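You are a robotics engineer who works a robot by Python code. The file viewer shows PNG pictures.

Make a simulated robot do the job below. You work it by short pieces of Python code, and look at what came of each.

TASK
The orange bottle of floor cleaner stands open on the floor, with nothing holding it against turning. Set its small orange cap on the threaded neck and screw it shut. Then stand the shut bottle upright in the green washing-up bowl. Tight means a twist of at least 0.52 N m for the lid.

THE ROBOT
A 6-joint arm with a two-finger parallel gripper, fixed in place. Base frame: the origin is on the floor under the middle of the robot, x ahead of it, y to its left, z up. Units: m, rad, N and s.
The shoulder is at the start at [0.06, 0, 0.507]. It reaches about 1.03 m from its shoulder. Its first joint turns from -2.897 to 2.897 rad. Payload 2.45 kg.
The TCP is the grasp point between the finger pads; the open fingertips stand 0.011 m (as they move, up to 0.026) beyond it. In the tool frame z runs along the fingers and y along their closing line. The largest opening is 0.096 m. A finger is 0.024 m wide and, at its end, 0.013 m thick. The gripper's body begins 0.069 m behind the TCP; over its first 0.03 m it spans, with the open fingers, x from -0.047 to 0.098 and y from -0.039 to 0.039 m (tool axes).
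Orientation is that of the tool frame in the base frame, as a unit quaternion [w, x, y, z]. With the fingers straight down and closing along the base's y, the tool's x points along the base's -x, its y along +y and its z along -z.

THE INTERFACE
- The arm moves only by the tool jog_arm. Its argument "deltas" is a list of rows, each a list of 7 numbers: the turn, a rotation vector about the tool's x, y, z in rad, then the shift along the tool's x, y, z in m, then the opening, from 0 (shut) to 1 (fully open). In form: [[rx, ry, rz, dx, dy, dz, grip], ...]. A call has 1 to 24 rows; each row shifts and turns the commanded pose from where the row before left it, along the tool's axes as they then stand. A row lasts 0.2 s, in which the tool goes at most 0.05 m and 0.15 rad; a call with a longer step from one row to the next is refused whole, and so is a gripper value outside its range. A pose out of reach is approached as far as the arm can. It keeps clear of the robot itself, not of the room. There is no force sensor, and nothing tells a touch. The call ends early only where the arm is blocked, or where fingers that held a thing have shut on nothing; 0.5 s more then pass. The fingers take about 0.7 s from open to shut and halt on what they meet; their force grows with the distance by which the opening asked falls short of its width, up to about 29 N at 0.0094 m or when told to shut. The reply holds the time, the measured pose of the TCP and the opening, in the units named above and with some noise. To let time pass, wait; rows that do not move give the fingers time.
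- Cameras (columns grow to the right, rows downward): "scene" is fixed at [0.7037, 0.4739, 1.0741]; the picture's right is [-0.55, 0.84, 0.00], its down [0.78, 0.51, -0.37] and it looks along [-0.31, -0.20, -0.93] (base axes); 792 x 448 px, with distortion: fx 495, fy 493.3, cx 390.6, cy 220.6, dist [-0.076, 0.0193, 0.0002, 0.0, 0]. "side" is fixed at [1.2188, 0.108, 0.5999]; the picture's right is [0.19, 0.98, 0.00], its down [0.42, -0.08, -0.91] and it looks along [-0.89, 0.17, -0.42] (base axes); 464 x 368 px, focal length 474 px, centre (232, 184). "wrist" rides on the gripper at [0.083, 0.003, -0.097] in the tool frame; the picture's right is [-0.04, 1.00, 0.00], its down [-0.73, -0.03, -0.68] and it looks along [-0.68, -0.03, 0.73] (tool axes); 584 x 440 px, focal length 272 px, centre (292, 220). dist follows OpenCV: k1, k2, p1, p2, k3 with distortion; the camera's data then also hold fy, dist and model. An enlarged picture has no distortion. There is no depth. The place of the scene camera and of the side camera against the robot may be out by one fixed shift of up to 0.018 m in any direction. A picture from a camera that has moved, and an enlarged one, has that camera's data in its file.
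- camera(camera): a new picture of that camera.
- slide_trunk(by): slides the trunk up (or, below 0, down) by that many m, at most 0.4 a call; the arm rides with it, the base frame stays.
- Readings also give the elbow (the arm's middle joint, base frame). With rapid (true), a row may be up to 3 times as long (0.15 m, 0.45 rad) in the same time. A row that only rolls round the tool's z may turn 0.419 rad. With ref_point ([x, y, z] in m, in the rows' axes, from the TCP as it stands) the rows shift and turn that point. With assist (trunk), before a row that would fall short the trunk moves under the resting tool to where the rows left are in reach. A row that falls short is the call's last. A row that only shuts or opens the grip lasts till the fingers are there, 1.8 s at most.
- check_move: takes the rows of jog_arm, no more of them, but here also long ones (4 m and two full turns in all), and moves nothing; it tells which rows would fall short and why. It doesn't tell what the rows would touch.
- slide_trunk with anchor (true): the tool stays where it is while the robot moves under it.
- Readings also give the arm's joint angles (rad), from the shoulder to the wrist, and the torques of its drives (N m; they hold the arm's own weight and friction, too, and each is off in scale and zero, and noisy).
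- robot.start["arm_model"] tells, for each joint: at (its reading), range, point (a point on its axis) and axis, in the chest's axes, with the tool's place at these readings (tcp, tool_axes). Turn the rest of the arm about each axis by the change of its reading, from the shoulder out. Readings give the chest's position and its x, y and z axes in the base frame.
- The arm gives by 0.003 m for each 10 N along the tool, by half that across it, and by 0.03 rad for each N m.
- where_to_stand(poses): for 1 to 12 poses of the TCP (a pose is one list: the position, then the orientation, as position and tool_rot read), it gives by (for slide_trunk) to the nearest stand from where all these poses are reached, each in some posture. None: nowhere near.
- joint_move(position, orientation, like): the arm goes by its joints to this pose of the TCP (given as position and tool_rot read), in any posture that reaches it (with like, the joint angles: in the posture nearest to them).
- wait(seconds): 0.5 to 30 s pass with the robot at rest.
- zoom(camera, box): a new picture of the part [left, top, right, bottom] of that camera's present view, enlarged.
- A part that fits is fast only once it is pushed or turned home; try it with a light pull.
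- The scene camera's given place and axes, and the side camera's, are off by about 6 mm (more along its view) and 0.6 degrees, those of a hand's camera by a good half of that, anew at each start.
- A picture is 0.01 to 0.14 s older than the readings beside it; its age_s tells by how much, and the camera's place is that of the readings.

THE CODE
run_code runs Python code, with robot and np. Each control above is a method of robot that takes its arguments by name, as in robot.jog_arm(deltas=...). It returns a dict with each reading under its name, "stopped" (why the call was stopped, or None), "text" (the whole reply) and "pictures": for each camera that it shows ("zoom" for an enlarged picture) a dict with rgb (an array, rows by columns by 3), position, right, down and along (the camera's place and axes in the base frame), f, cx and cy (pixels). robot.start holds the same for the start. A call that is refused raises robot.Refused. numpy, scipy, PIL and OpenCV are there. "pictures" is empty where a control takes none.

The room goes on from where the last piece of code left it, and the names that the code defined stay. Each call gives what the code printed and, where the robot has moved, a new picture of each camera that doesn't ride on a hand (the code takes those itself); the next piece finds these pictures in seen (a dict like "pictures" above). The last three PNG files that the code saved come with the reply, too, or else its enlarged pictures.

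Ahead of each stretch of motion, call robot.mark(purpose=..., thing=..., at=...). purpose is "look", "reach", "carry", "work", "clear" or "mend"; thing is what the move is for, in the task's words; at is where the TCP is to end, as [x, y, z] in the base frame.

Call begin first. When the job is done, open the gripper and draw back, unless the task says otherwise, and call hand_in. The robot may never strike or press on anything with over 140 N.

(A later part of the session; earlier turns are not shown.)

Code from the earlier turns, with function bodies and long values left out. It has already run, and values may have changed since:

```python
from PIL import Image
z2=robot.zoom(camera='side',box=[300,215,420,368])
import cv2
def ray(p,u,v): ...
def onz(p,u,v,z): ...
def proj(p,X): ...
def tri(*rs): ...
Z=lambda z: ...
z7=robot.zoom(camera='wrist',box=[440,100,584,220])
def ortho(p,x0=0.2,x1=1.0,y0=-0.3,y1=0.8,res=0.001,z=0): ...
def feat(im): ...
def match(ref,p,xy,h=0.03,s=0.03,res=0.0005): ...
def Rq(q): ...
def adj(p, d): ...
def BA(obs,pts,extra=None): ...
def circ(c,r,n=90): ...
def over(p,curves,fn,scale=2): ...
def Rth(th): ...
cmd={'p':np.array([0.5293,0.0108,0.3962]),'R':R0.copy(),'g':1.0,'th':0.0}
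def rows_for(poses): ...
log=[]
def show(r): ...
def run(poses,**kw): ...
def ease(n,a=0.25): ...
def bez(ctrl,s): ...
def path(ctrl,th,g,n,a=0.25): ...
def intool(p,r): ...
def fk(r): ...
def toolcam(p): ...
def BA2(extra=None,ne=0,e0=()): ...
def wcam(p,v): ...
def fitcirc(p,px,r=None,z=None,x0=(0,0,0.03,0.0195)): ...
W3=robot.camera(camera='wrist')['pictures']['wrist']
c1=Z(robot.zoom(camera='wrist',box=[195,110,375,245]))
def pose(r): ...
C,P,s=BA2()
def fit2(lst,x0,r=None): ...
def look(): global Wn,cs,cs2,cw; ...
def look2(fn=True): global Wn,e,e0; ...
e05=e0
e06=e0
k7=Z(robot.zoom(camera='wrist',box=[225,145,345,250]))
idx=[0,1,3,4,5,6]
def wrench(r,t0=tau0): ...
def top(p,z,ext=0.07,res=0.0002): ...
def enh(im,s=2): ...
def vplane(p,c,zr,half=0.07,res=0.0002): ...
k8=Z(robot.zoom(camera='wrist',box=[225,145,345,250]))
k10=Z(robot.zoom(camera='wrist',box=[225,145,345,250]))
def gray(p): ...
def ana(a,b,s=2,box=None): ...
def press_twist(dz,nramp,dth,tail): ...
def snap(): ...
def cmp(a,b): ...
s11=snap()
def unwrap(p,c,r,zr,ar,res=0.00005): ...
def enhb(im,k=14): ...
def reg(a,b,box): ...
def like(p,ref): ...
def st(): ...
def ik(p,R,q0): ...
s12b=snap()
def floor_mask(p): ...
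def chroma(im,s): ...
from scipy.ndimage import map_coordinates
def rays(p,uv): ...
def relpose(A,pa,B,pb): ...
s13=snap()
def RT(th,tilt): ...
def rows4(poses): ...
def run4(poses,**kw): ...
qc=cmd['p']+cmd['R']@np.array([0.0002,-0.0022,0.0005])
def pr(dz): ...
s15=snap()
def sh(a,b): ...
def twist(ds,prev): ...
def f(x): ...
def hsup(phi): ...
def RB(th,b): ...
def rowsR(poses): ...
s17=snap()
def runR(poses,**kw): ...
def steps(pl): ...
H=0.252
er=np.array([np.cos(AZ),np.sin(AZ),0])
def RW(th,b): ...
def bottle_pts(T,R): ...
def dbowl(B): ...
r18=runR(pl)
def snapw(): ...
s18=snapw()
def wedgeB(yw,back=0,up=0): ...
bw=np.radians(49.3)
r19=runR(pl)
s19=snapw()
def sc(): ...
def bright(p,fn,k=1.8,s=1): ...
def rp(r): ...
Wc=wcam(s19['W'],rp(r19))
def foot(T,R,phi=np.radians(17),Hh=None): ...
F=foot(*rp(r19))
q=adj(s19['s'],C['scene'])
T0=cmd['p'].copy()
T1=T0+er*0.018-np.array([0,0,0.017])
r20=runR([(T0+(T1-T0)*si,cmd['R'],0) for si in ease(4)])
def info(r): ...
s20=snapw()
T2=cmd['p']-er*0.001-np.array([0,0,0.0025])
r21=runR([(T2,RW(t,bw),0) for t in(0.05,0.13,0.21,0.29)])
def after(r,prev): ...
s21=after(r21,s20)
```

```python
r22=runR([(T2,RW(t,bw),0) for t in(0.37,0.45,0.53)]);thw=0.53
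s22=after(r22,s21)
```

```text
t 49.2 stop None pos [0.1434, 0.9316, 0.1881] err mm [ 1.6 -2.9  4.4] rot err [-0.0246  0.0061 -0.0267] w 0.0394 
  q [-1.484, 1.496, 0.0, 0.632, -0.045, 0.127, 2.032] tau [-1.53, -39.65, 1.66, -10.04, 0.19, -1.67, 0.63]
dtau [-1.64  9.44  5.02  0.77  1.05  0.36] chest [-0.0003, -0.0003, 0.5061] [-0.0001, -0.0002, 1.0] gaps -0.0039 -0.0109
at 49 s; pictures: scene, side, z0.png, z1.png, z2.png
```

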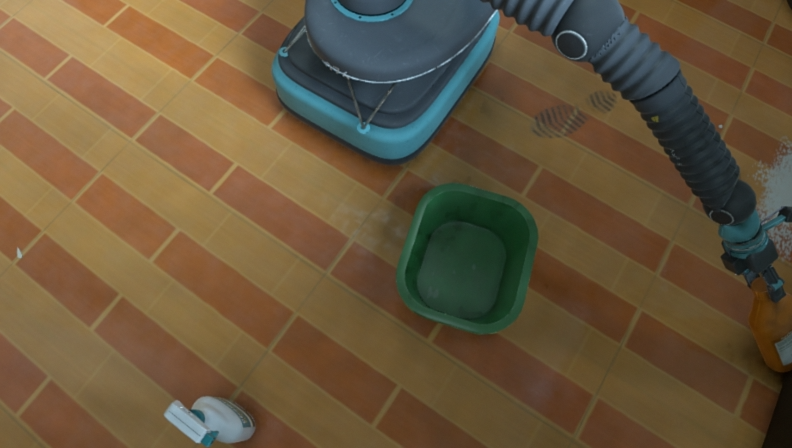

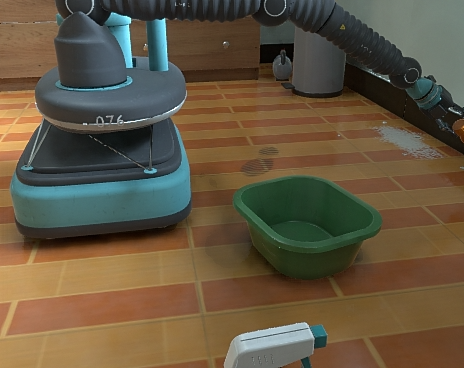

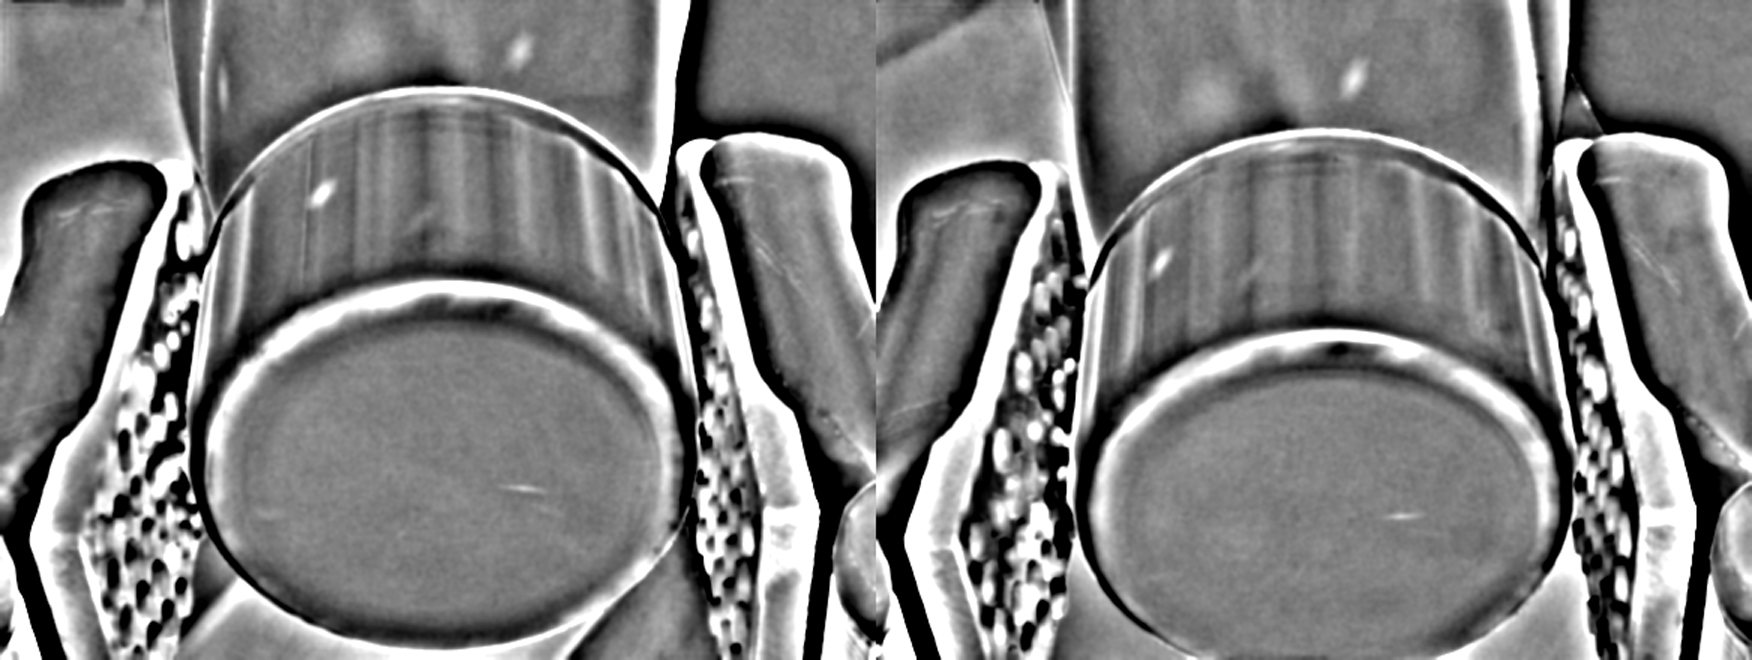

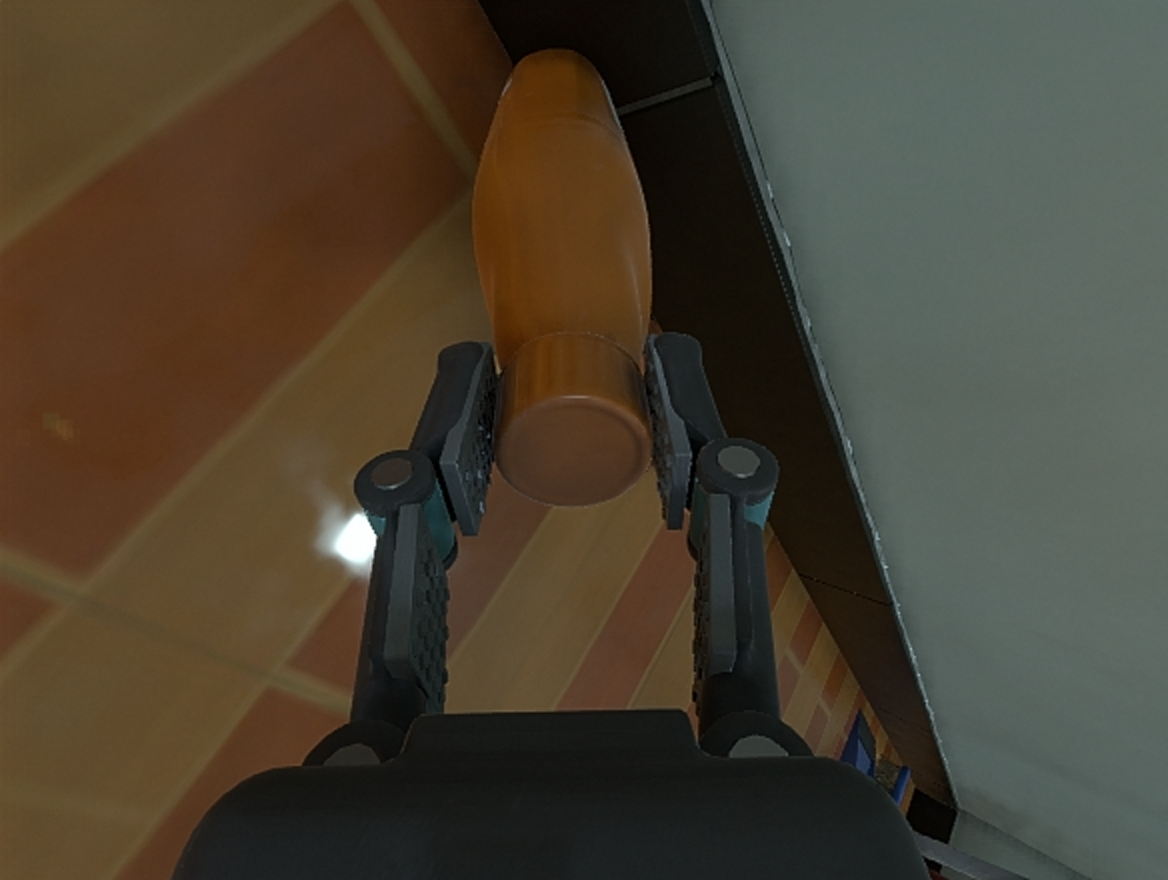

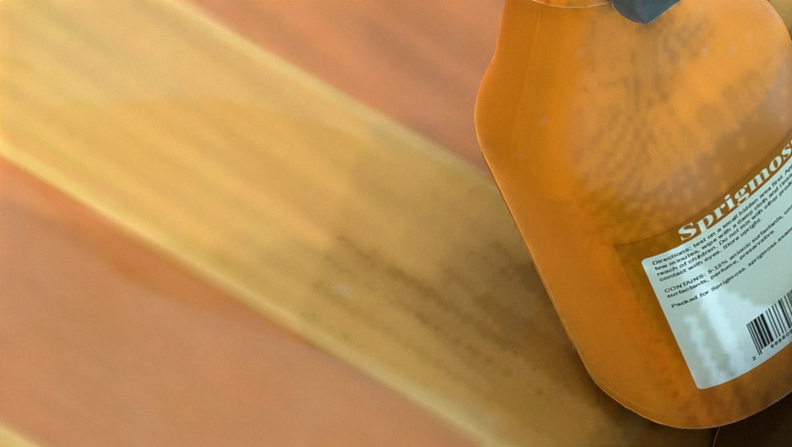

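```python
def capfit(k,x0):
    T=adj(toolcam(k),C['wrist']);g=cv2.GaussianBlur(k['rgb'].astype(np.float32),(0,0),1.0)
    G=np.sqrt((cv2.Sobel(g,-1,1,0)**2+cv2.Sobel(g,-1,0,1)**2).sum(2));return T,G
kk=Z(robot.zoom(camera='wrist',box=[215,150,355,262]));over(kk,[],'z0.png')
sf=Z(robot.zoom(camera='scene',box=[732,258,792,308]));bright(sf,'z1.png',2,1.5)
def topx(k,z,res=0.0001): 
    T=adj(toolcam(k),C['wrist']);return enhb(ortho(T,-0.03,0.045,-0.028,0.028,res,z),10)
Image.fromarray(np.hstack([topx(p,0.0) for p in(s20['k'],s21['k'],kk)])).save('z2.png')
for c_,r_ in log[-4:]:
    print(r_['clock'],np.round((r_['joint angles']-ik(c_['p'],c_['R'],r_['joint angles']))[idx]*1000,1),np.array(r_['joint torques'])[idx])
```

```text
45.6 [ -0.1 -12.5  23.4  29.3 -14.1 -31.2] [  0.11 -49.09 -15.06  -0.58  -2.72   0.27]
47.1 [ -0.1 -25.5  53.3  19.5 -27.  -23.5] [ -0.1  -42.25 -14.08  -0.38  -3.1    0.12]
48.3 [ -0.1 -30.1  57.6 -11.5 -45.7 -20.5] [ -0.59 -40.35 -11.3    0.41  -1.99   0.62]
49.2 [ -0.1 -33.1  68.5 -44.5 -61.6  17.5] [ -1.53 -39.65 -10.04   0.19  -1.67   0.63]
at 49 s; pictures: z0.png, z1.png, z2.png
```

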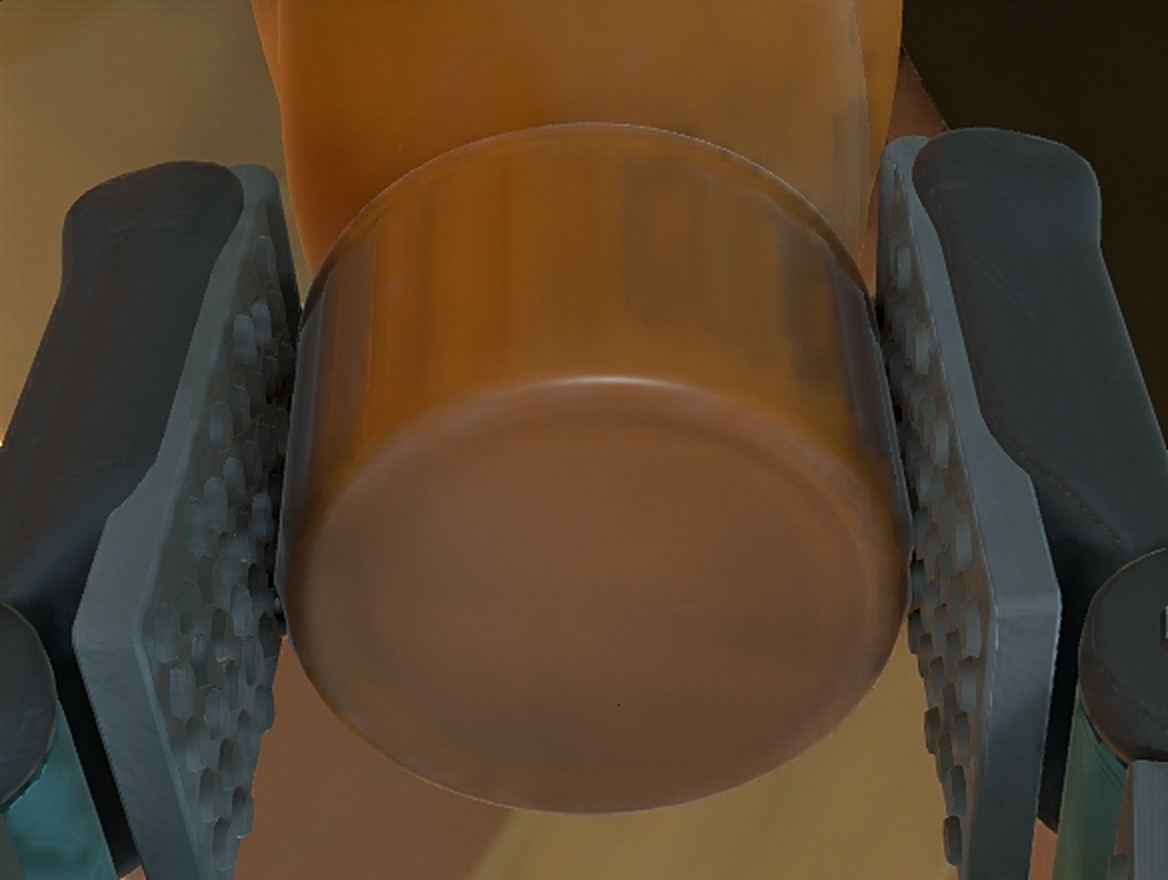

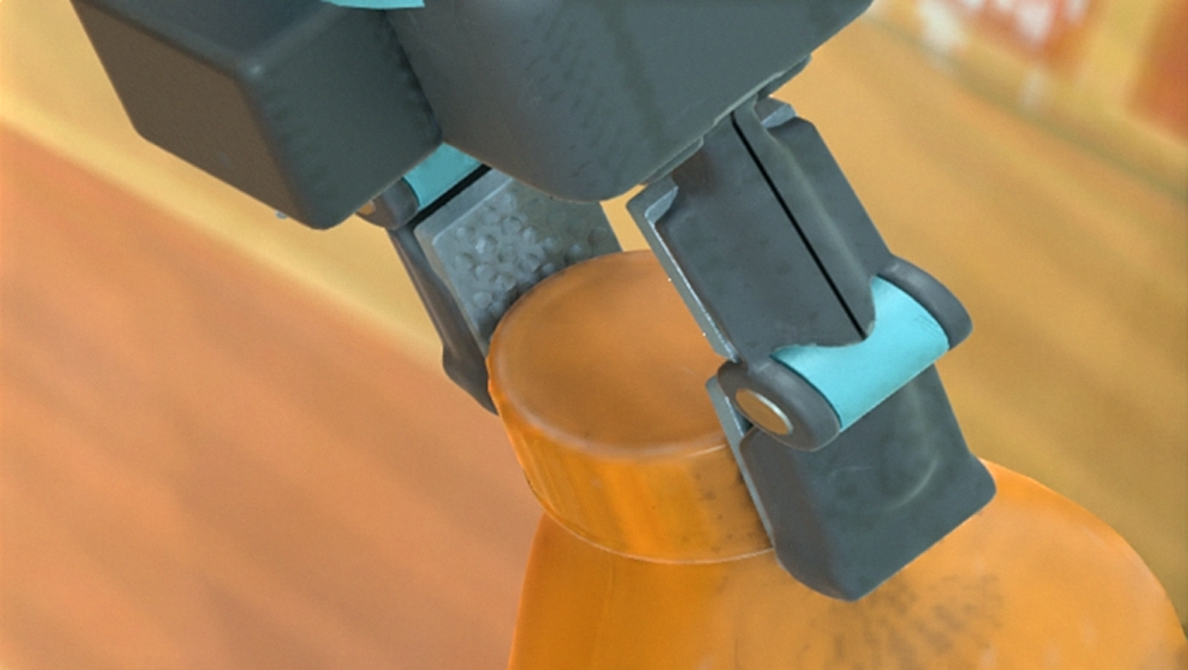

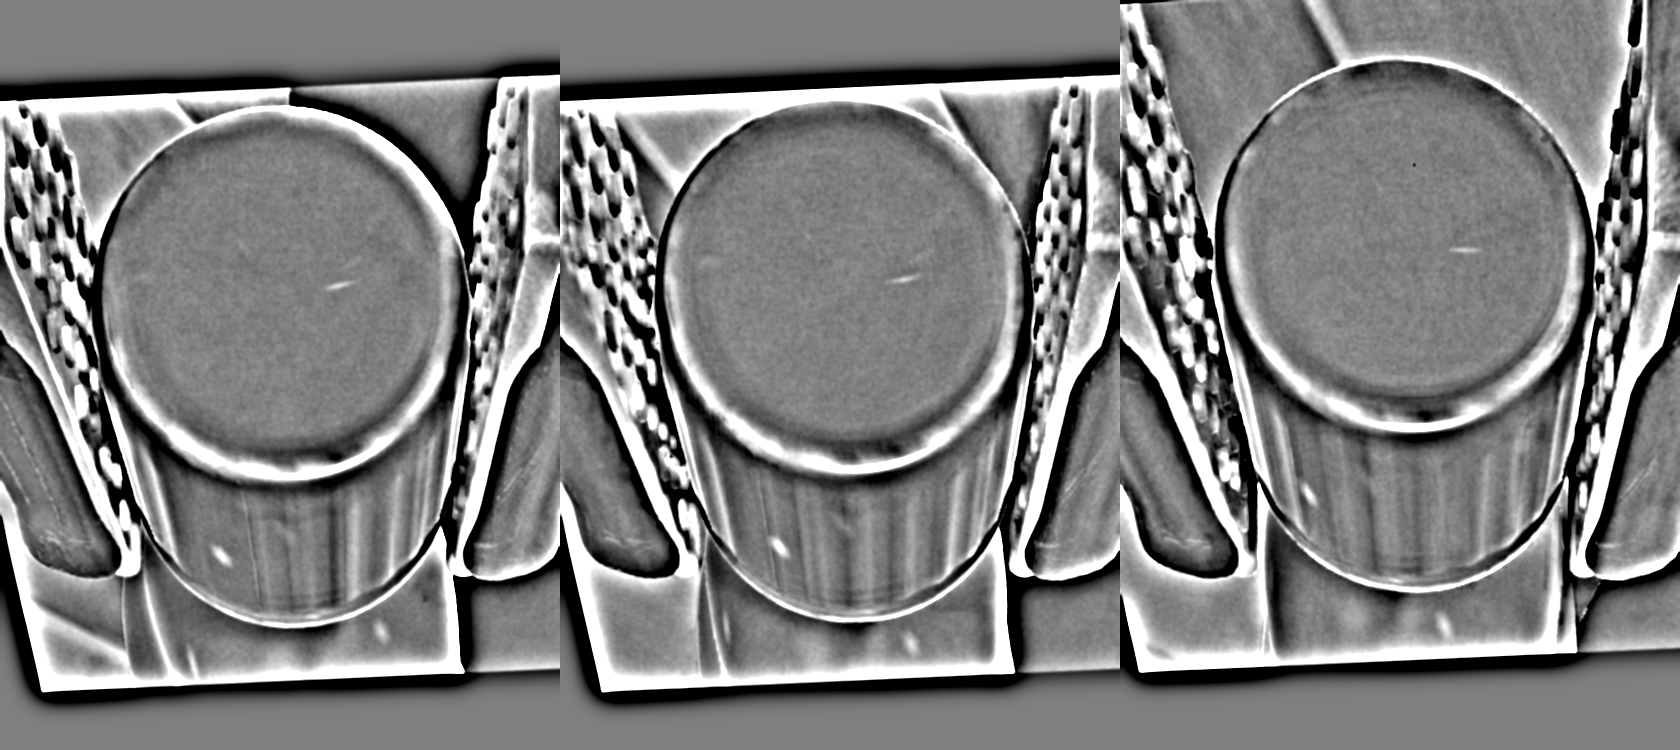

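```python
r23=runR([(T2,RW(0.78,bw),0)]);thw=0.78
s23=after(r23,s22);kk3=Z(robot.zoom(camera='wrist',box=[215,150,355,262]))
Image.fromarray(np.hstack([topx(p,0.0) for p in(s21['k'],kk,kk3)])).save('z1.png')
```

```text
t 49.9 stop None pos [0.1419, 0.9321, 0.1886] err mm [ 0.1 -2.4  4.9] rot err [-0.0182  0.0073 -0.0315] w 0.0388 
  q [-1.485, 1.497, 0.0, 0.627, -0.058, 0.14, 2.29] tau [-0.55, -37.99, 1.64, -11.76, 0.3, -1.92, 0.71]
dtau [-0.66 11.1   3.3   0.88  0.8   0.44] chest [-0.0004, -0.0004, 0.5061] [-0.0002, -0.0003, 1.0] gaps -0.0073 -0.0124
at 50 s; pictures: scene, side, z0.png, z2.png, z1.png
```

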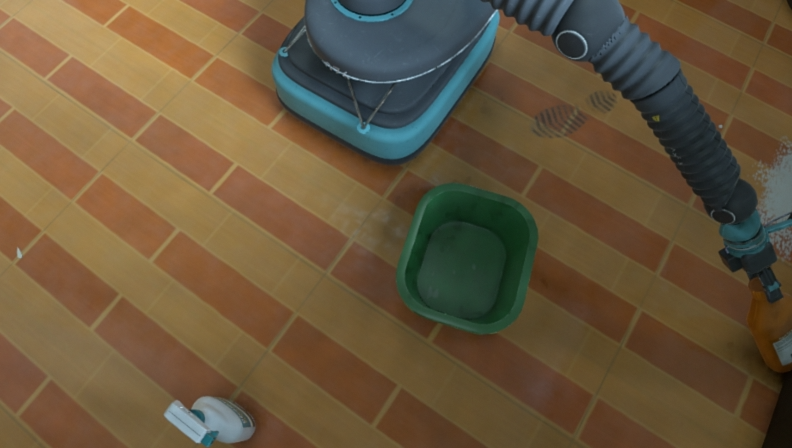

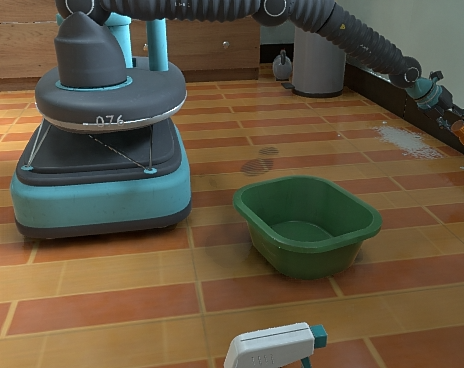

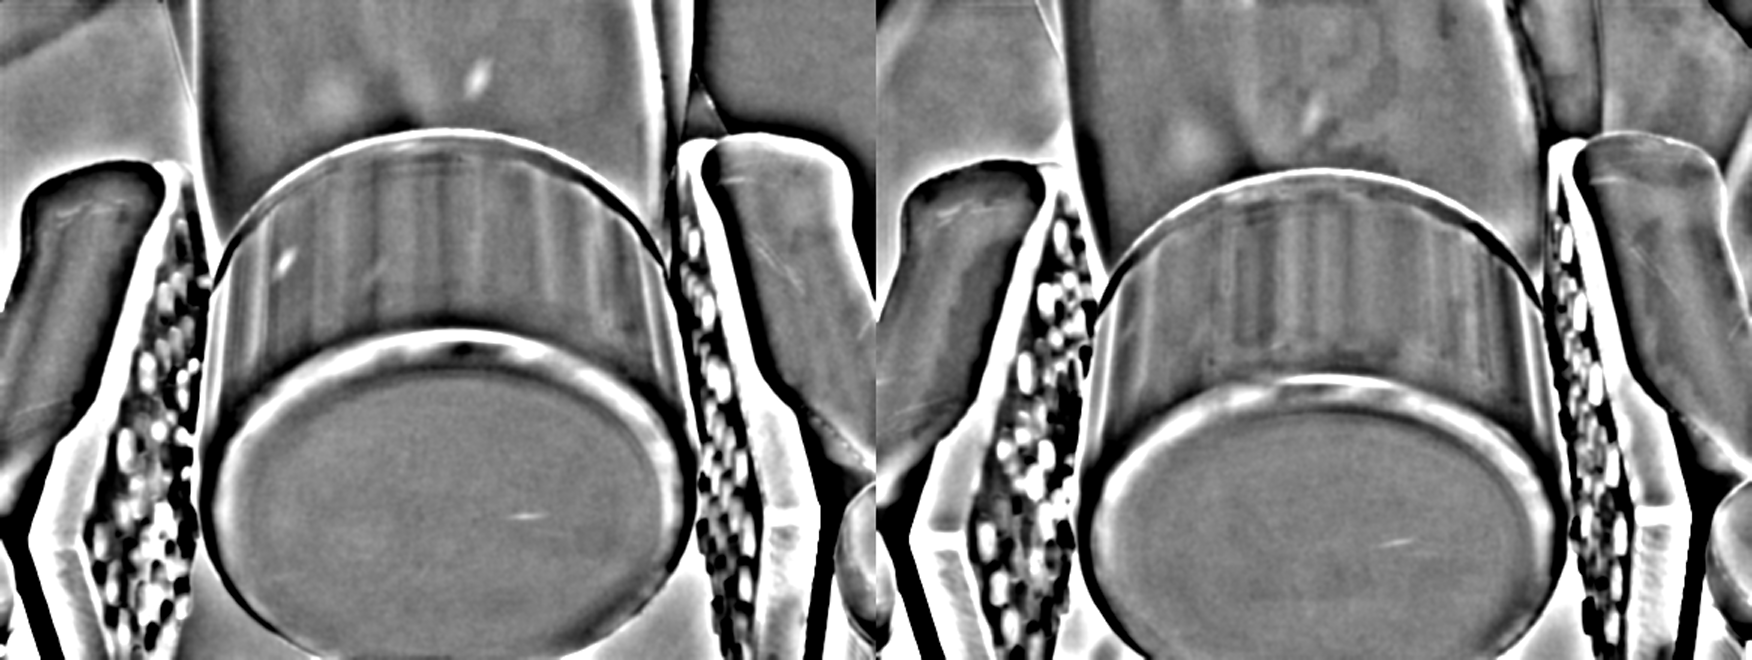

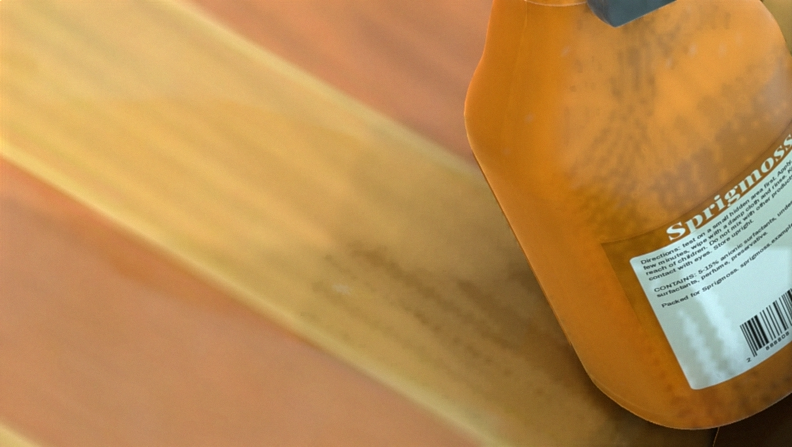

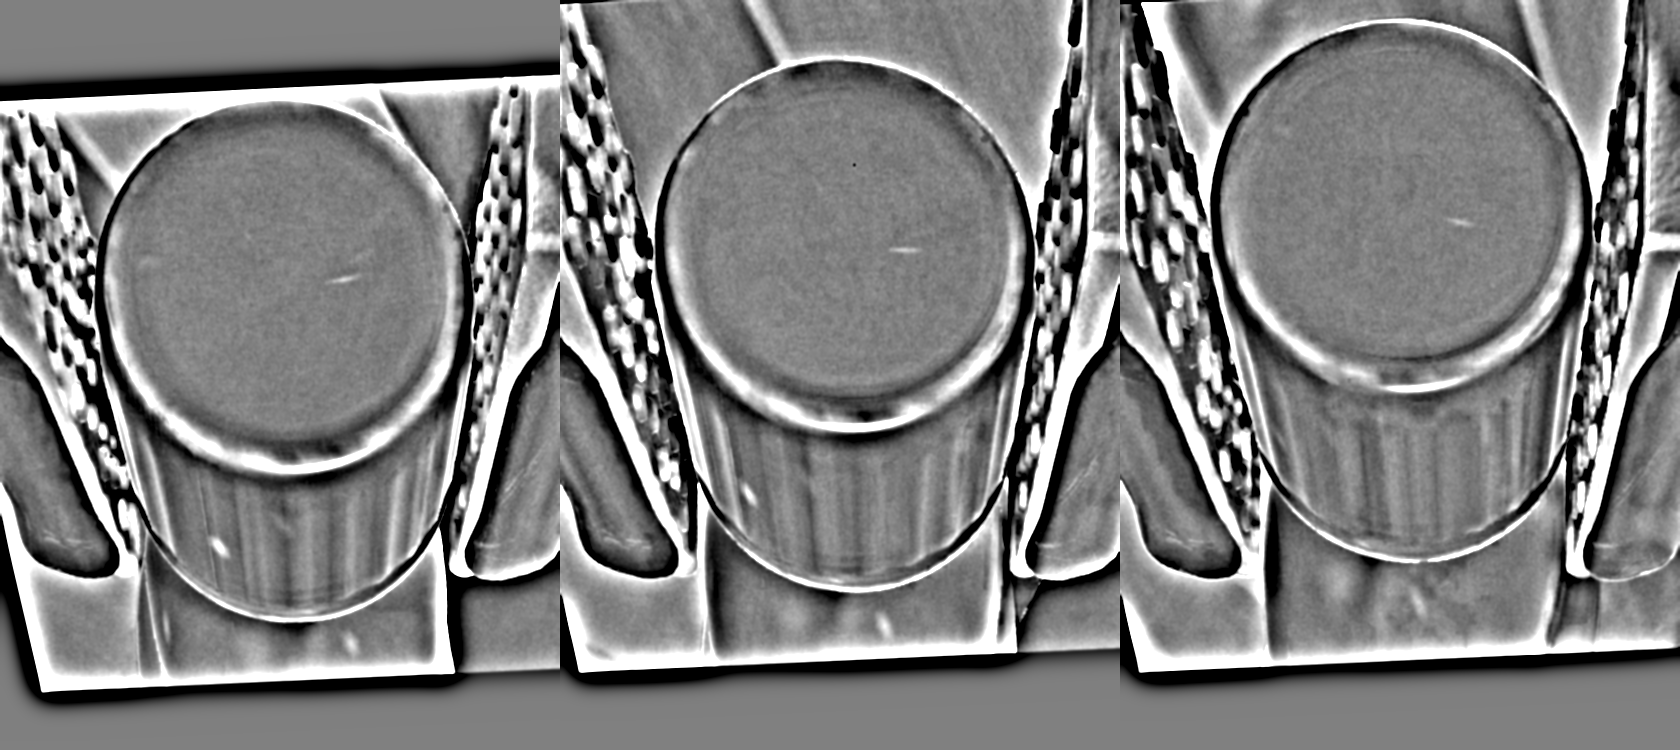

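```python
from scipy.optimize import minimize
def cappose(k,x0):
    T=adj(toolcam(k),C['wrist']);g=cv2.GaussianBlur(k['rgb'].astype(np.float32),(0,0),0.8)
    G=np.sqrt((cv2.Sobel(g,-1,1,0)**2+cv2.Sobel(g,-1,0,1)**2).sum(2));G=np.minimum(G,40)
    t1=np.linspace(-1.1,1.1,80);t2=np.linspace(2.0,4.28,80)
    def P_(x): return np.r_[np.c_[x[0]+0.0195*np.cos(t1),x[1]+0.0195*np.sin(t1),np.full(80,x[2])],np.c_[x[3]+0.019*np.cos(t2),x[4]+0.019*np.sin(t2),np.full(80,x[2]-0.022)]]
    best=None
    for dx in(-1,0,1):
      x=np.array([x0[0]+dx,0.3,x0[1],x0[0]+dx,0.3])
      for s_ in(4,2,1):
        Gs=cv2.GaussianBlur(G,(0,0),s_).astype(float)
        def f(x):
            uv=proj(T,P_(x/1000))-0.5;return -map_coordinates(Gs,[uv[:,1],uv[:,0]],order=1).mean()
        o=minimize(f,x,method='Nelder-Mead',options=dict(initial_simplex=np.vstack([x,x+0.5*np.eye(5)]),maxiter=1500));x=o.x
      if best is None or o.fun<best.fun:best=o
    return T,best.x/1000
def blob(k,uv):
    im=k['rgb'].astype(np.float32);g=im[...,2];d=cv2.GaussianBlur(g,(0,0),2.5)-cv2.GaussianBlur(g,(0,0),9)
    u,v=int(uv[0]),int(uv[1]);w=d[v-10:v+11,u-10:u+11];w=np.maximum(w-0.5*w.max(),0);yy,xx=np.mgrid[-10:11,-10:11]
    return u+0.5+(w*xx).sum()/w.sum(),v+0.5+(w*yy).sum()/w.sum()
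def oncyl(T,uv,c,r):
    o,d=ray(T,*uv);a=d[:2]@d[:2];b=(o[:2]-c)@d[:2];cc=(o[:2]-c)@(o[:2]-c)-r*r;t=(-b-np.sqrt(b*b-a*cc))/a;return o+t*d
for nm,s_,x0,cm,smk,sc_ in(('17',s17,(0,23.5),(321,182),(570,64),(514,482)),('20',s20,(0,23.5),(323,182),(569,66),(517,483)),('21',s21,(-0.5,23),(321,192),(520,49),(523,489)),('22',s22,(-3,21),(285,261),(478,78),(527,517)),('23',s23,(-6,20.5),(256,326),(436,116),(522,543))):
    T,x=cappose(s_['k'],x0);k=s_['k']
    cc=(x[:2]+[x[0],x[4]])/2;A=oncyl(T,blob(k,np.array(cm)/1.5),cc,0.0192);S=onz(T,*blob(k,np.array(smk)/1.5),x[2]+0.019)
    a=np.arctan2(A[1]-cc[1],A[0]-cc[0]);b=np.arctan2(S[1]-x[1],S[0]-x[0])
    Q=onz(T,*blob(k,np.array(sc_)/1.5),x[2]-0.0235)
    print(nm,np.round(x*1000,2),'cap mark',round(a,3),round((A[2]-x[2])*1000,1),'shoulder',round(b,3),round(np.linalg.norm(S[:2]-x[:2]),4),'rel',round(a-b,3),'scratch',round(np.arctan2(Q[1]-x[4],Q[0]-x[3])-b,3))
```

```text
17 [-0.03 -0.04 23.86 -2.01 -0.14] cap mark -0.405 -11.4 shoulder 0.895 0.0152 rel -1.3 scratch 0.642
20 [-0.23 -0.13 23.9  -2.49 -0.13] cap mark -0.392 -11.4 shoulder 0.902 0.0151 rel -1.294 scratch 0.569
21 [-0.35 -0.1  22.87 -2.21  0.04] cap mark -0.402 -11.6 shoulder 0.561 0.014 rel -0.964 scratch 0.906
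22 [-2.82 -0.07 20.59 -3.2   0.13] cap mark -0.58 -11.9 shoulder 0.274 0.0135 rel -0.854 scratch 1.155
23 [-5.18  0.04 18.38 -3.94  0.27] cap mark -0.759 -10.8 shoulder -0.007 0.0134 rel -0.752 scratch 1.386
at 50 s; pictures: none, as the robot has not moved
```

```python
D_={}
for nm,s_,x0,cm,smk in(('17',s17,(0,23.5),(321,182),(570,64)),('20',s20,(0,23.5),(323,182),(569,66)),('21',s21,(-0.5,23),(321,192),(520,49)),('22',s22,(-3,21),(285,261),(478,78)),('23',s23,(-5,18.5),(256,326),(436,116))):
    T,x=cappose(s_['k'],x0);D_[nm]=(T,x,blob(s_['k'],np.array(cm)/1.5),blob(s_['k'],np.array(smk)/1.5))
for dz in(0.004,0.007,0.010,0.013):
    o=[]
    for nm,(T,x,cm,sm) in D_.items():
        S=onz(T,*sm,x[2]+dz)[:2]-x[:2];A=oncyl(T,cm,x[:2],0.0188)[:2]-x[:2]
        o.append((round(np.linalg.norm(S)*1000,1),round(np.arctan2(S[1],S[0]),3),round(np.arctan2(A[1],A[0])-np.arctan2(S[1],S[0]),3)))
    print(dz,[[float(v) for v in t] for t in o])
rows_=[]
for nm in('20','21','22','23'):
    T,x,cm,sm=D_[nm];rows_.append(enhb(unwrap(T,x[:2],0.0188,(x[2]-0.022,x[2]),(-1.2,1.2),0.00008),10))
Image.fromarray(np.vstack(rows_)).save('z0.png')
rows_=[]
for k_,nm in((s20['k'],'20'),(s21['k'],'21'),(kk,'22'),(kk3,'23')):
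    x=D_[nm][1];T=adj(toolcam(k_),C['wrist']);rows_.append(enhb(ortho(T,x[0]-0.021,x[0]+0.021,x[1]-0.021,x[1]+0.02099,0.0001,x[2]-0.0245)[:420,:420],20))
Image.fromarray(np.hstack(rows_)).save('z1.png')
Image.fromarray(np.hstack([np.clip(s_['m']['rgb'][:,70:520]*1.5,0,255).astype(np.uint8) for s_ in(s20,s21,s22,s23)])).save('z2.png')
```

```text
0.004 [[21.1, 0.564, -0.988], [21.0, 0.568, -0.974], [21.4, 0.353, -0.766], [21.8, 0.184, -0.779], [22.3, 0.029, -0.812]]
0.007 [[19.8, 0.614, -1.038], [19.7, 0.618, -1.024], [19.9, 0.382, -0.795], [20.2, 0.196, -0.791], [20.5, 0.024, -0.807]]
0.01 [[18.5, 0.671, -1.095], [18.5, 0.676, -1.082], [18.4, 0.416, -0.829], [18.5, 0.21, -0.805], [18.7, 0.019, -0.801]]
0.013 [[17.3, 0.736, -1.16], [17.3, 0.741, -1.147], [16.9, 0.456, -0.869], [16.8, 0.227, -0.822], [17.0, 0.012, -0.794]]
at 50 s; pictures: z0.png, z1.png, z2.png
```

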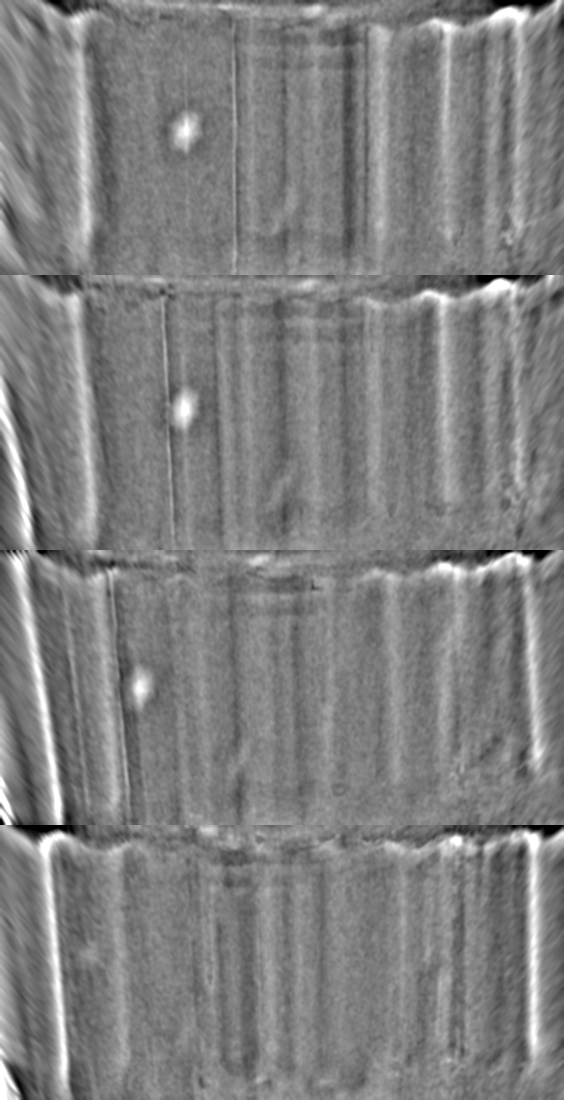

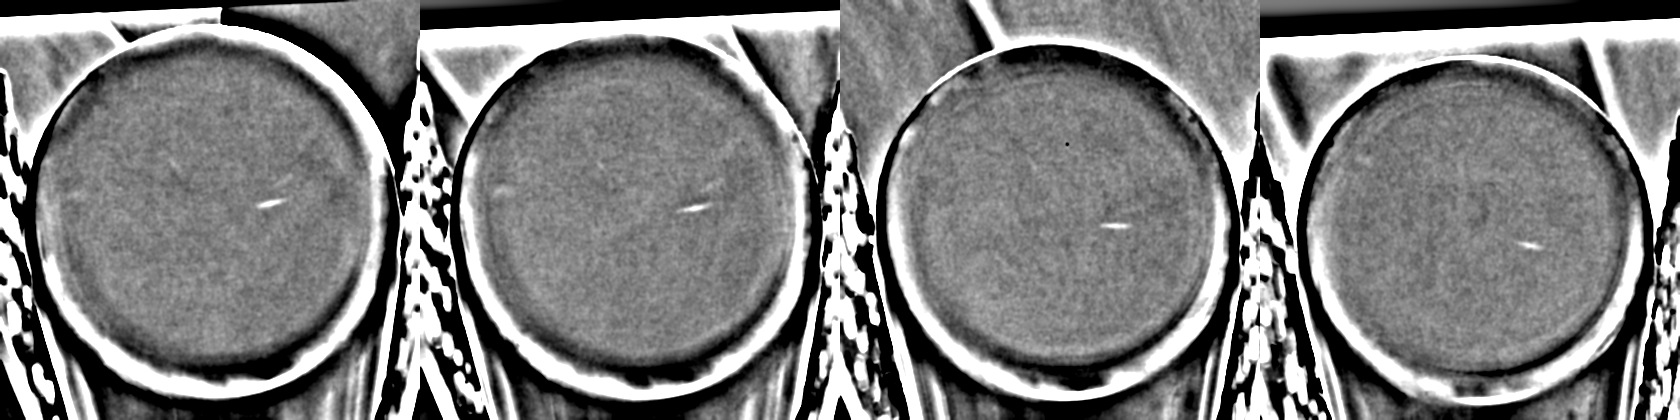

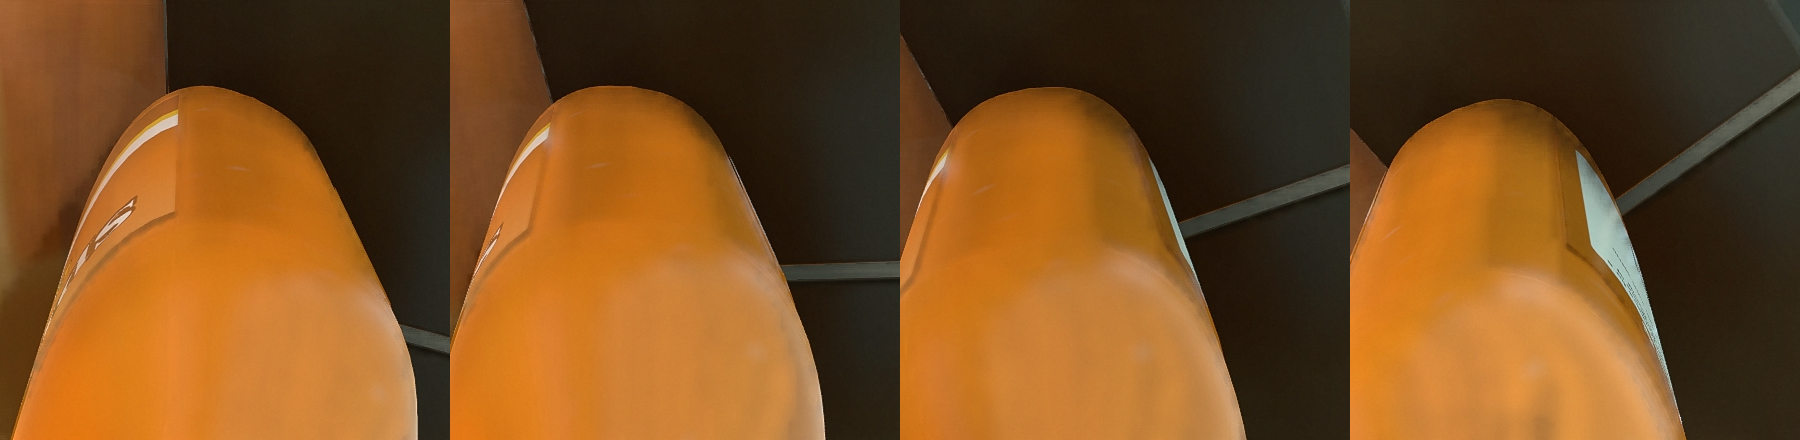

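```python
import glob,os
print(sorted(os.listdir('.'))[:40])
def markang(k,x0,uv):
    T,x=cappose(k,x0);A=oncyl(T,blob(k,uv),x[:2],0.0188);return np.arctan2(A[1]-x[1],A[0]-x[0]),np.round(x*1000,1),round((A[2]-x[2])*1000,1)
print('M1',markang(c1,(1,26.5),(243,224)),markang(cw,(1,26.5),(243,222)),markang(k7,(1,25.3),(215,157)))
print('M2',markang(k8,(0,24),(316,137)),markang(k10,(0,24),(316,139)),markang(s11['k'],(-1,20.5),(300,164)),markang(s12b['k'],(-1,20.5),(300,164)))
m3=like(W3,s23['m'])
def rect(p,z): 
    T=adj(toolcam(p),C['wrist']);return np.clip(ortho(T,-0.07,0.07,-0.07,0.07,0.0002,z)*1.6,0,255).astype(np.uint8)
big23=Z(robot.zoom(camera='wrist',box=[190,10,390,160]))
Image.fromarray(np.hstack([rect(W3,0.2853-0.10),rect(s23['W'],0.249-0.10)])).save('z0.png')
Image.fromarray(np.hstack([rect(W3,0.2853-0.012),rect(s23['W'],0.249-0.012)])).save('z1.png')
```

```text
['.link', '.mark', '.new', '.shown', 'now.json', 'pics', 'printed.txt', 'z0.png', 'z1.png', 'z2.png']
M1 (np.float64(-0.307577393369295), array([ 1.6,  0.3, 25.8,  1.3, -0. ]), np.float64(-20.5)) (np.float64(-0.3073900045510456), array([ 1. ,  0.1, 27.1, -0.4, -0.1]), np.float64(-20.4)) (np.float64(-0.39119145151896906), array([ 0.3,  0.1, 26.7, -1.7, -0.1]), np.float64(-21.3))
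M2 (np.float64(0.18854944022168624), array([-1.3, -0. , 26.5, -3.3, -0.2]), np.float64(-17.3)) (np.float64(0.19441469824906135), array([-1. , -0.1, 25.7, -2.6, -0.1]), np.float64(-17.2)) (np.float64(0.09588812370648056), array([-0.3,  0.2, 19.3, -0.1,  0.1]), np.float64(-16.9)) (np.float64(0.08864975987752774), array([-0.2,  0.2, 18.7,  0.9,  0.3]), np.float64(-15.7))
at 50 s; pictures: z0.png, z1.png
```

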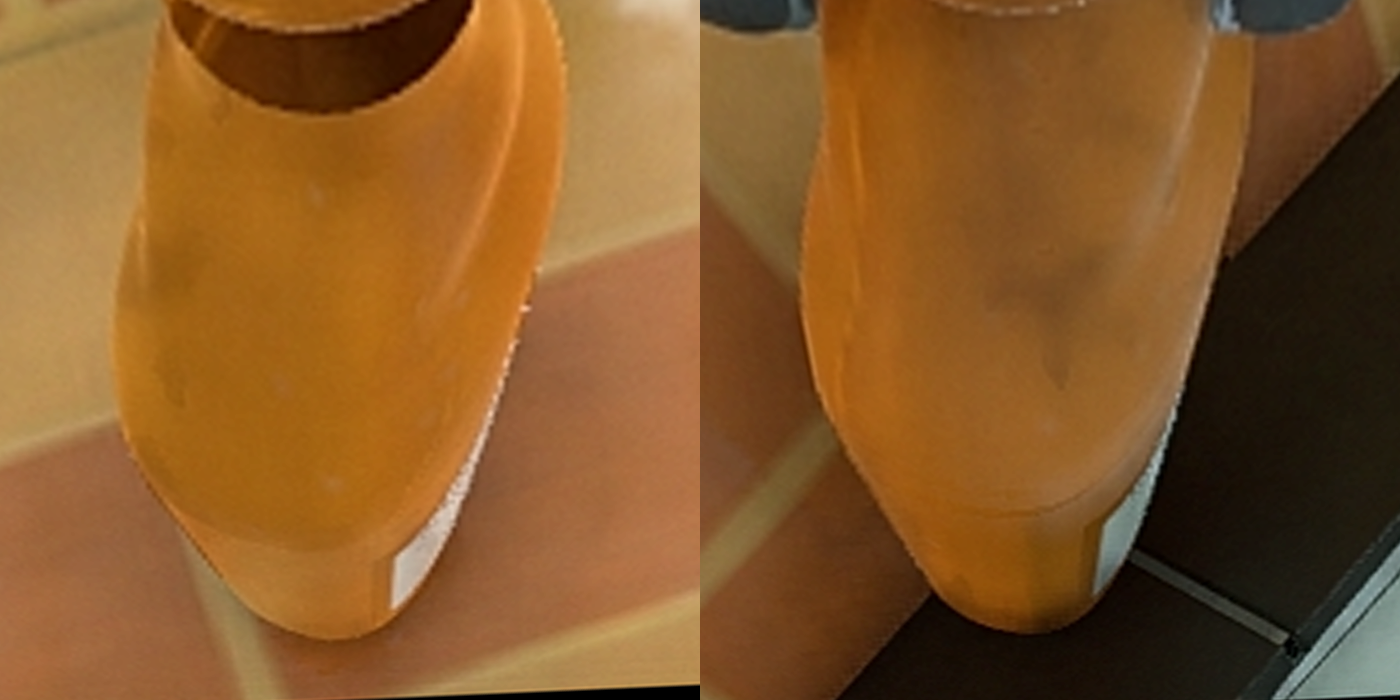

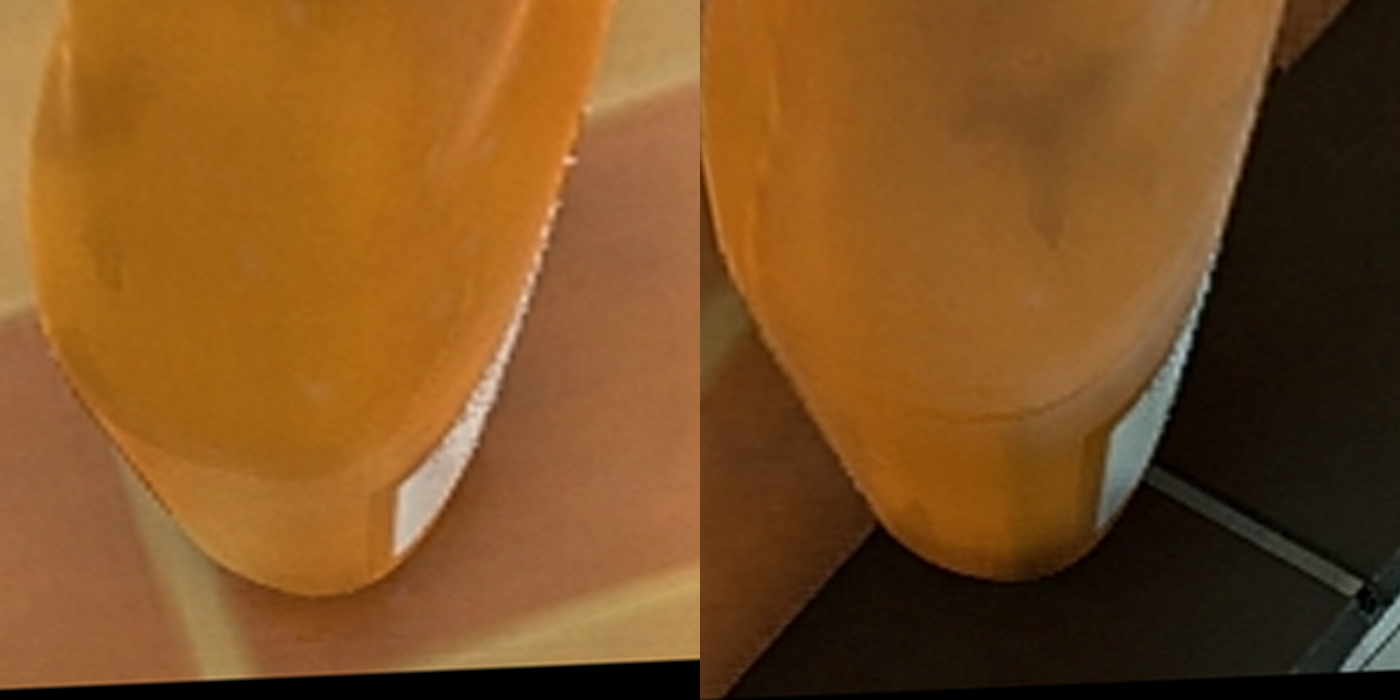

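```python
def lab(p,c,yaw,side,res=0.0002):
    U,Zz=np.meshgrid(np.arange(-0.046,0.046,res),np.arange(0.125,0.005,-res))
    V=side*0.0318*(1-abs(U/0.0512)**2.75)**(1/2.75)
    X=np.c_[(c[0]+U*np.cos(yaw)-V*np.sin(yaw)).ravel(),(c[1]+U*np.sin(yaw)+V*np.cos(yaw)).ravel(),Zz.ravel()]
    uv=(proj(p,X)-0.5).astype(np.float32)
    return cv2.remap(p['rgb'],uv[:,0].reshape(U.shape),uv[:,1].reshape(U.shape),cv2.INTER_CUBIC)
ims=[]
for nm,p,c,y0,sd in(('side start',adj(Z(z2),C['side']),(0.6823,0.4034),38,-1),('wrist start',wcam(Z(z7),'v0'),(0.6823,0.4034),38,-1),('side r5',adj(e05,C['side']),(0.6823,0.4038),30,-1),('side r6',adj(e06,C['side']),(0.6823,0.4038),27,-1),('wrist 13',wcam(s13['m'],(np.array([0.6822,0.4046,0.2545]),Rth(0.75))),qc,20,1),('wrist 15',wcam(s15['m'],(qc,Rth(0.75))),qc,20,1)):
    ys=np.arange(y0-8,y0+8,0.2);sc_=[]
    for y in ys:
        g=cv2.GaussianBlur(lab(p,c,np.radians(y),sd)[...,2].astype(np.float32),(0,0),1);sc_.append((np.diff(g[:,50:-50].mean(1))**2).sum())
    y=ys[np.argmax(sc_)];print(nm,round(y,1));ims.append(lab(p,c,np.radians(y),sd))
Image.fromarray(np.vstack([np.hstack(ims[:3]),np.hstack(ims[3:])])).save('z0.png')
```

```text
side start 37.6
wrist start 38.4
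side r5 28.6
side r6 25.0
wrist 13 19.0
wrist 15 19.0
at 50 s; pictures: z0.png
```

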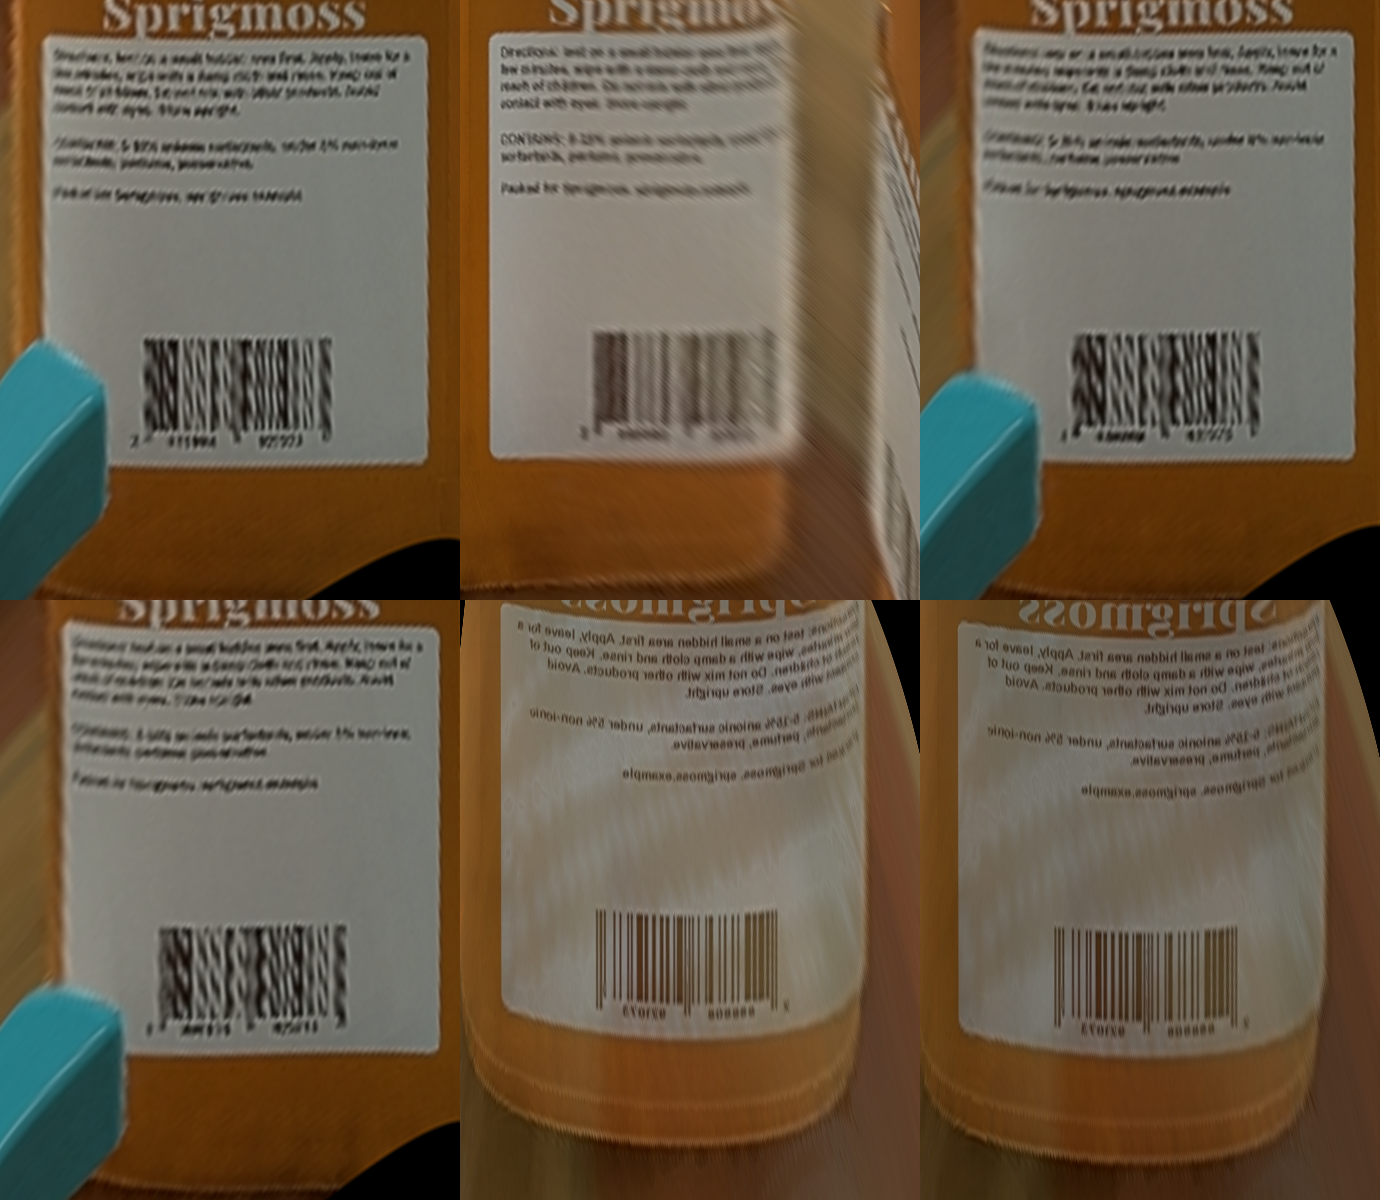

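```python
ws=[]
for i in range(4):
    x=robot.wait(seconds=0.5);ws.append(x);q=x['joint angles'];print(np.array(x['joint torques'])[idx],'lag',round(0.78+1.4839-q[4]-q[6],4),x['grip_width'],x['position'])
s24=snapw();s24['s']=sc();kk4=Z(robot.zoom(camera='wrist',box=[215,150,355,262]))
print(reg(s23['s'],s24['s'],(630,215,780,390)),reg(s23['m'],s24['m'],(280,130,400,330)))
Image.fromarray(ana(kk3,kk4)).save('z0.png')
sf=Z(robot.zoom(camera='scene',box=[732,262,792,312]));bright(sf,'z1.png',2,1.5)
sg=Z(robot.zoom(camera='side',box=[414,98,464,138]));bright(sg,'z2.png',2,2)
```

```text
[ -1.06 -39.66 -10.62   0.21  -2.04   0.69] lag 0.0299 0.0388 [0.1419, 0.9321, 0.1886]
[ -1.35 -39.08 -11.73   0.2   -1.72   0.69] lag 0.0289 0.0388 [0.142, 0.9321, 0.1887]
[ -1.   -38.93 -11.21   0.01  -1.99   0.76] lag 0.0259 0.0388 [0.1421, 0.9321, 0.1887]
[ -1.12 -39.59 -10.91   0.04  -1.94   0.6 ] lag 0.0229 0.0388 [0.1422, 0.9321, 0.1888]
[0.04 0.41 0.99] [-2.8  -0.46  0.98]
at 52 s; pictures: scene, side, z0.png, z1.png, z2.png
```

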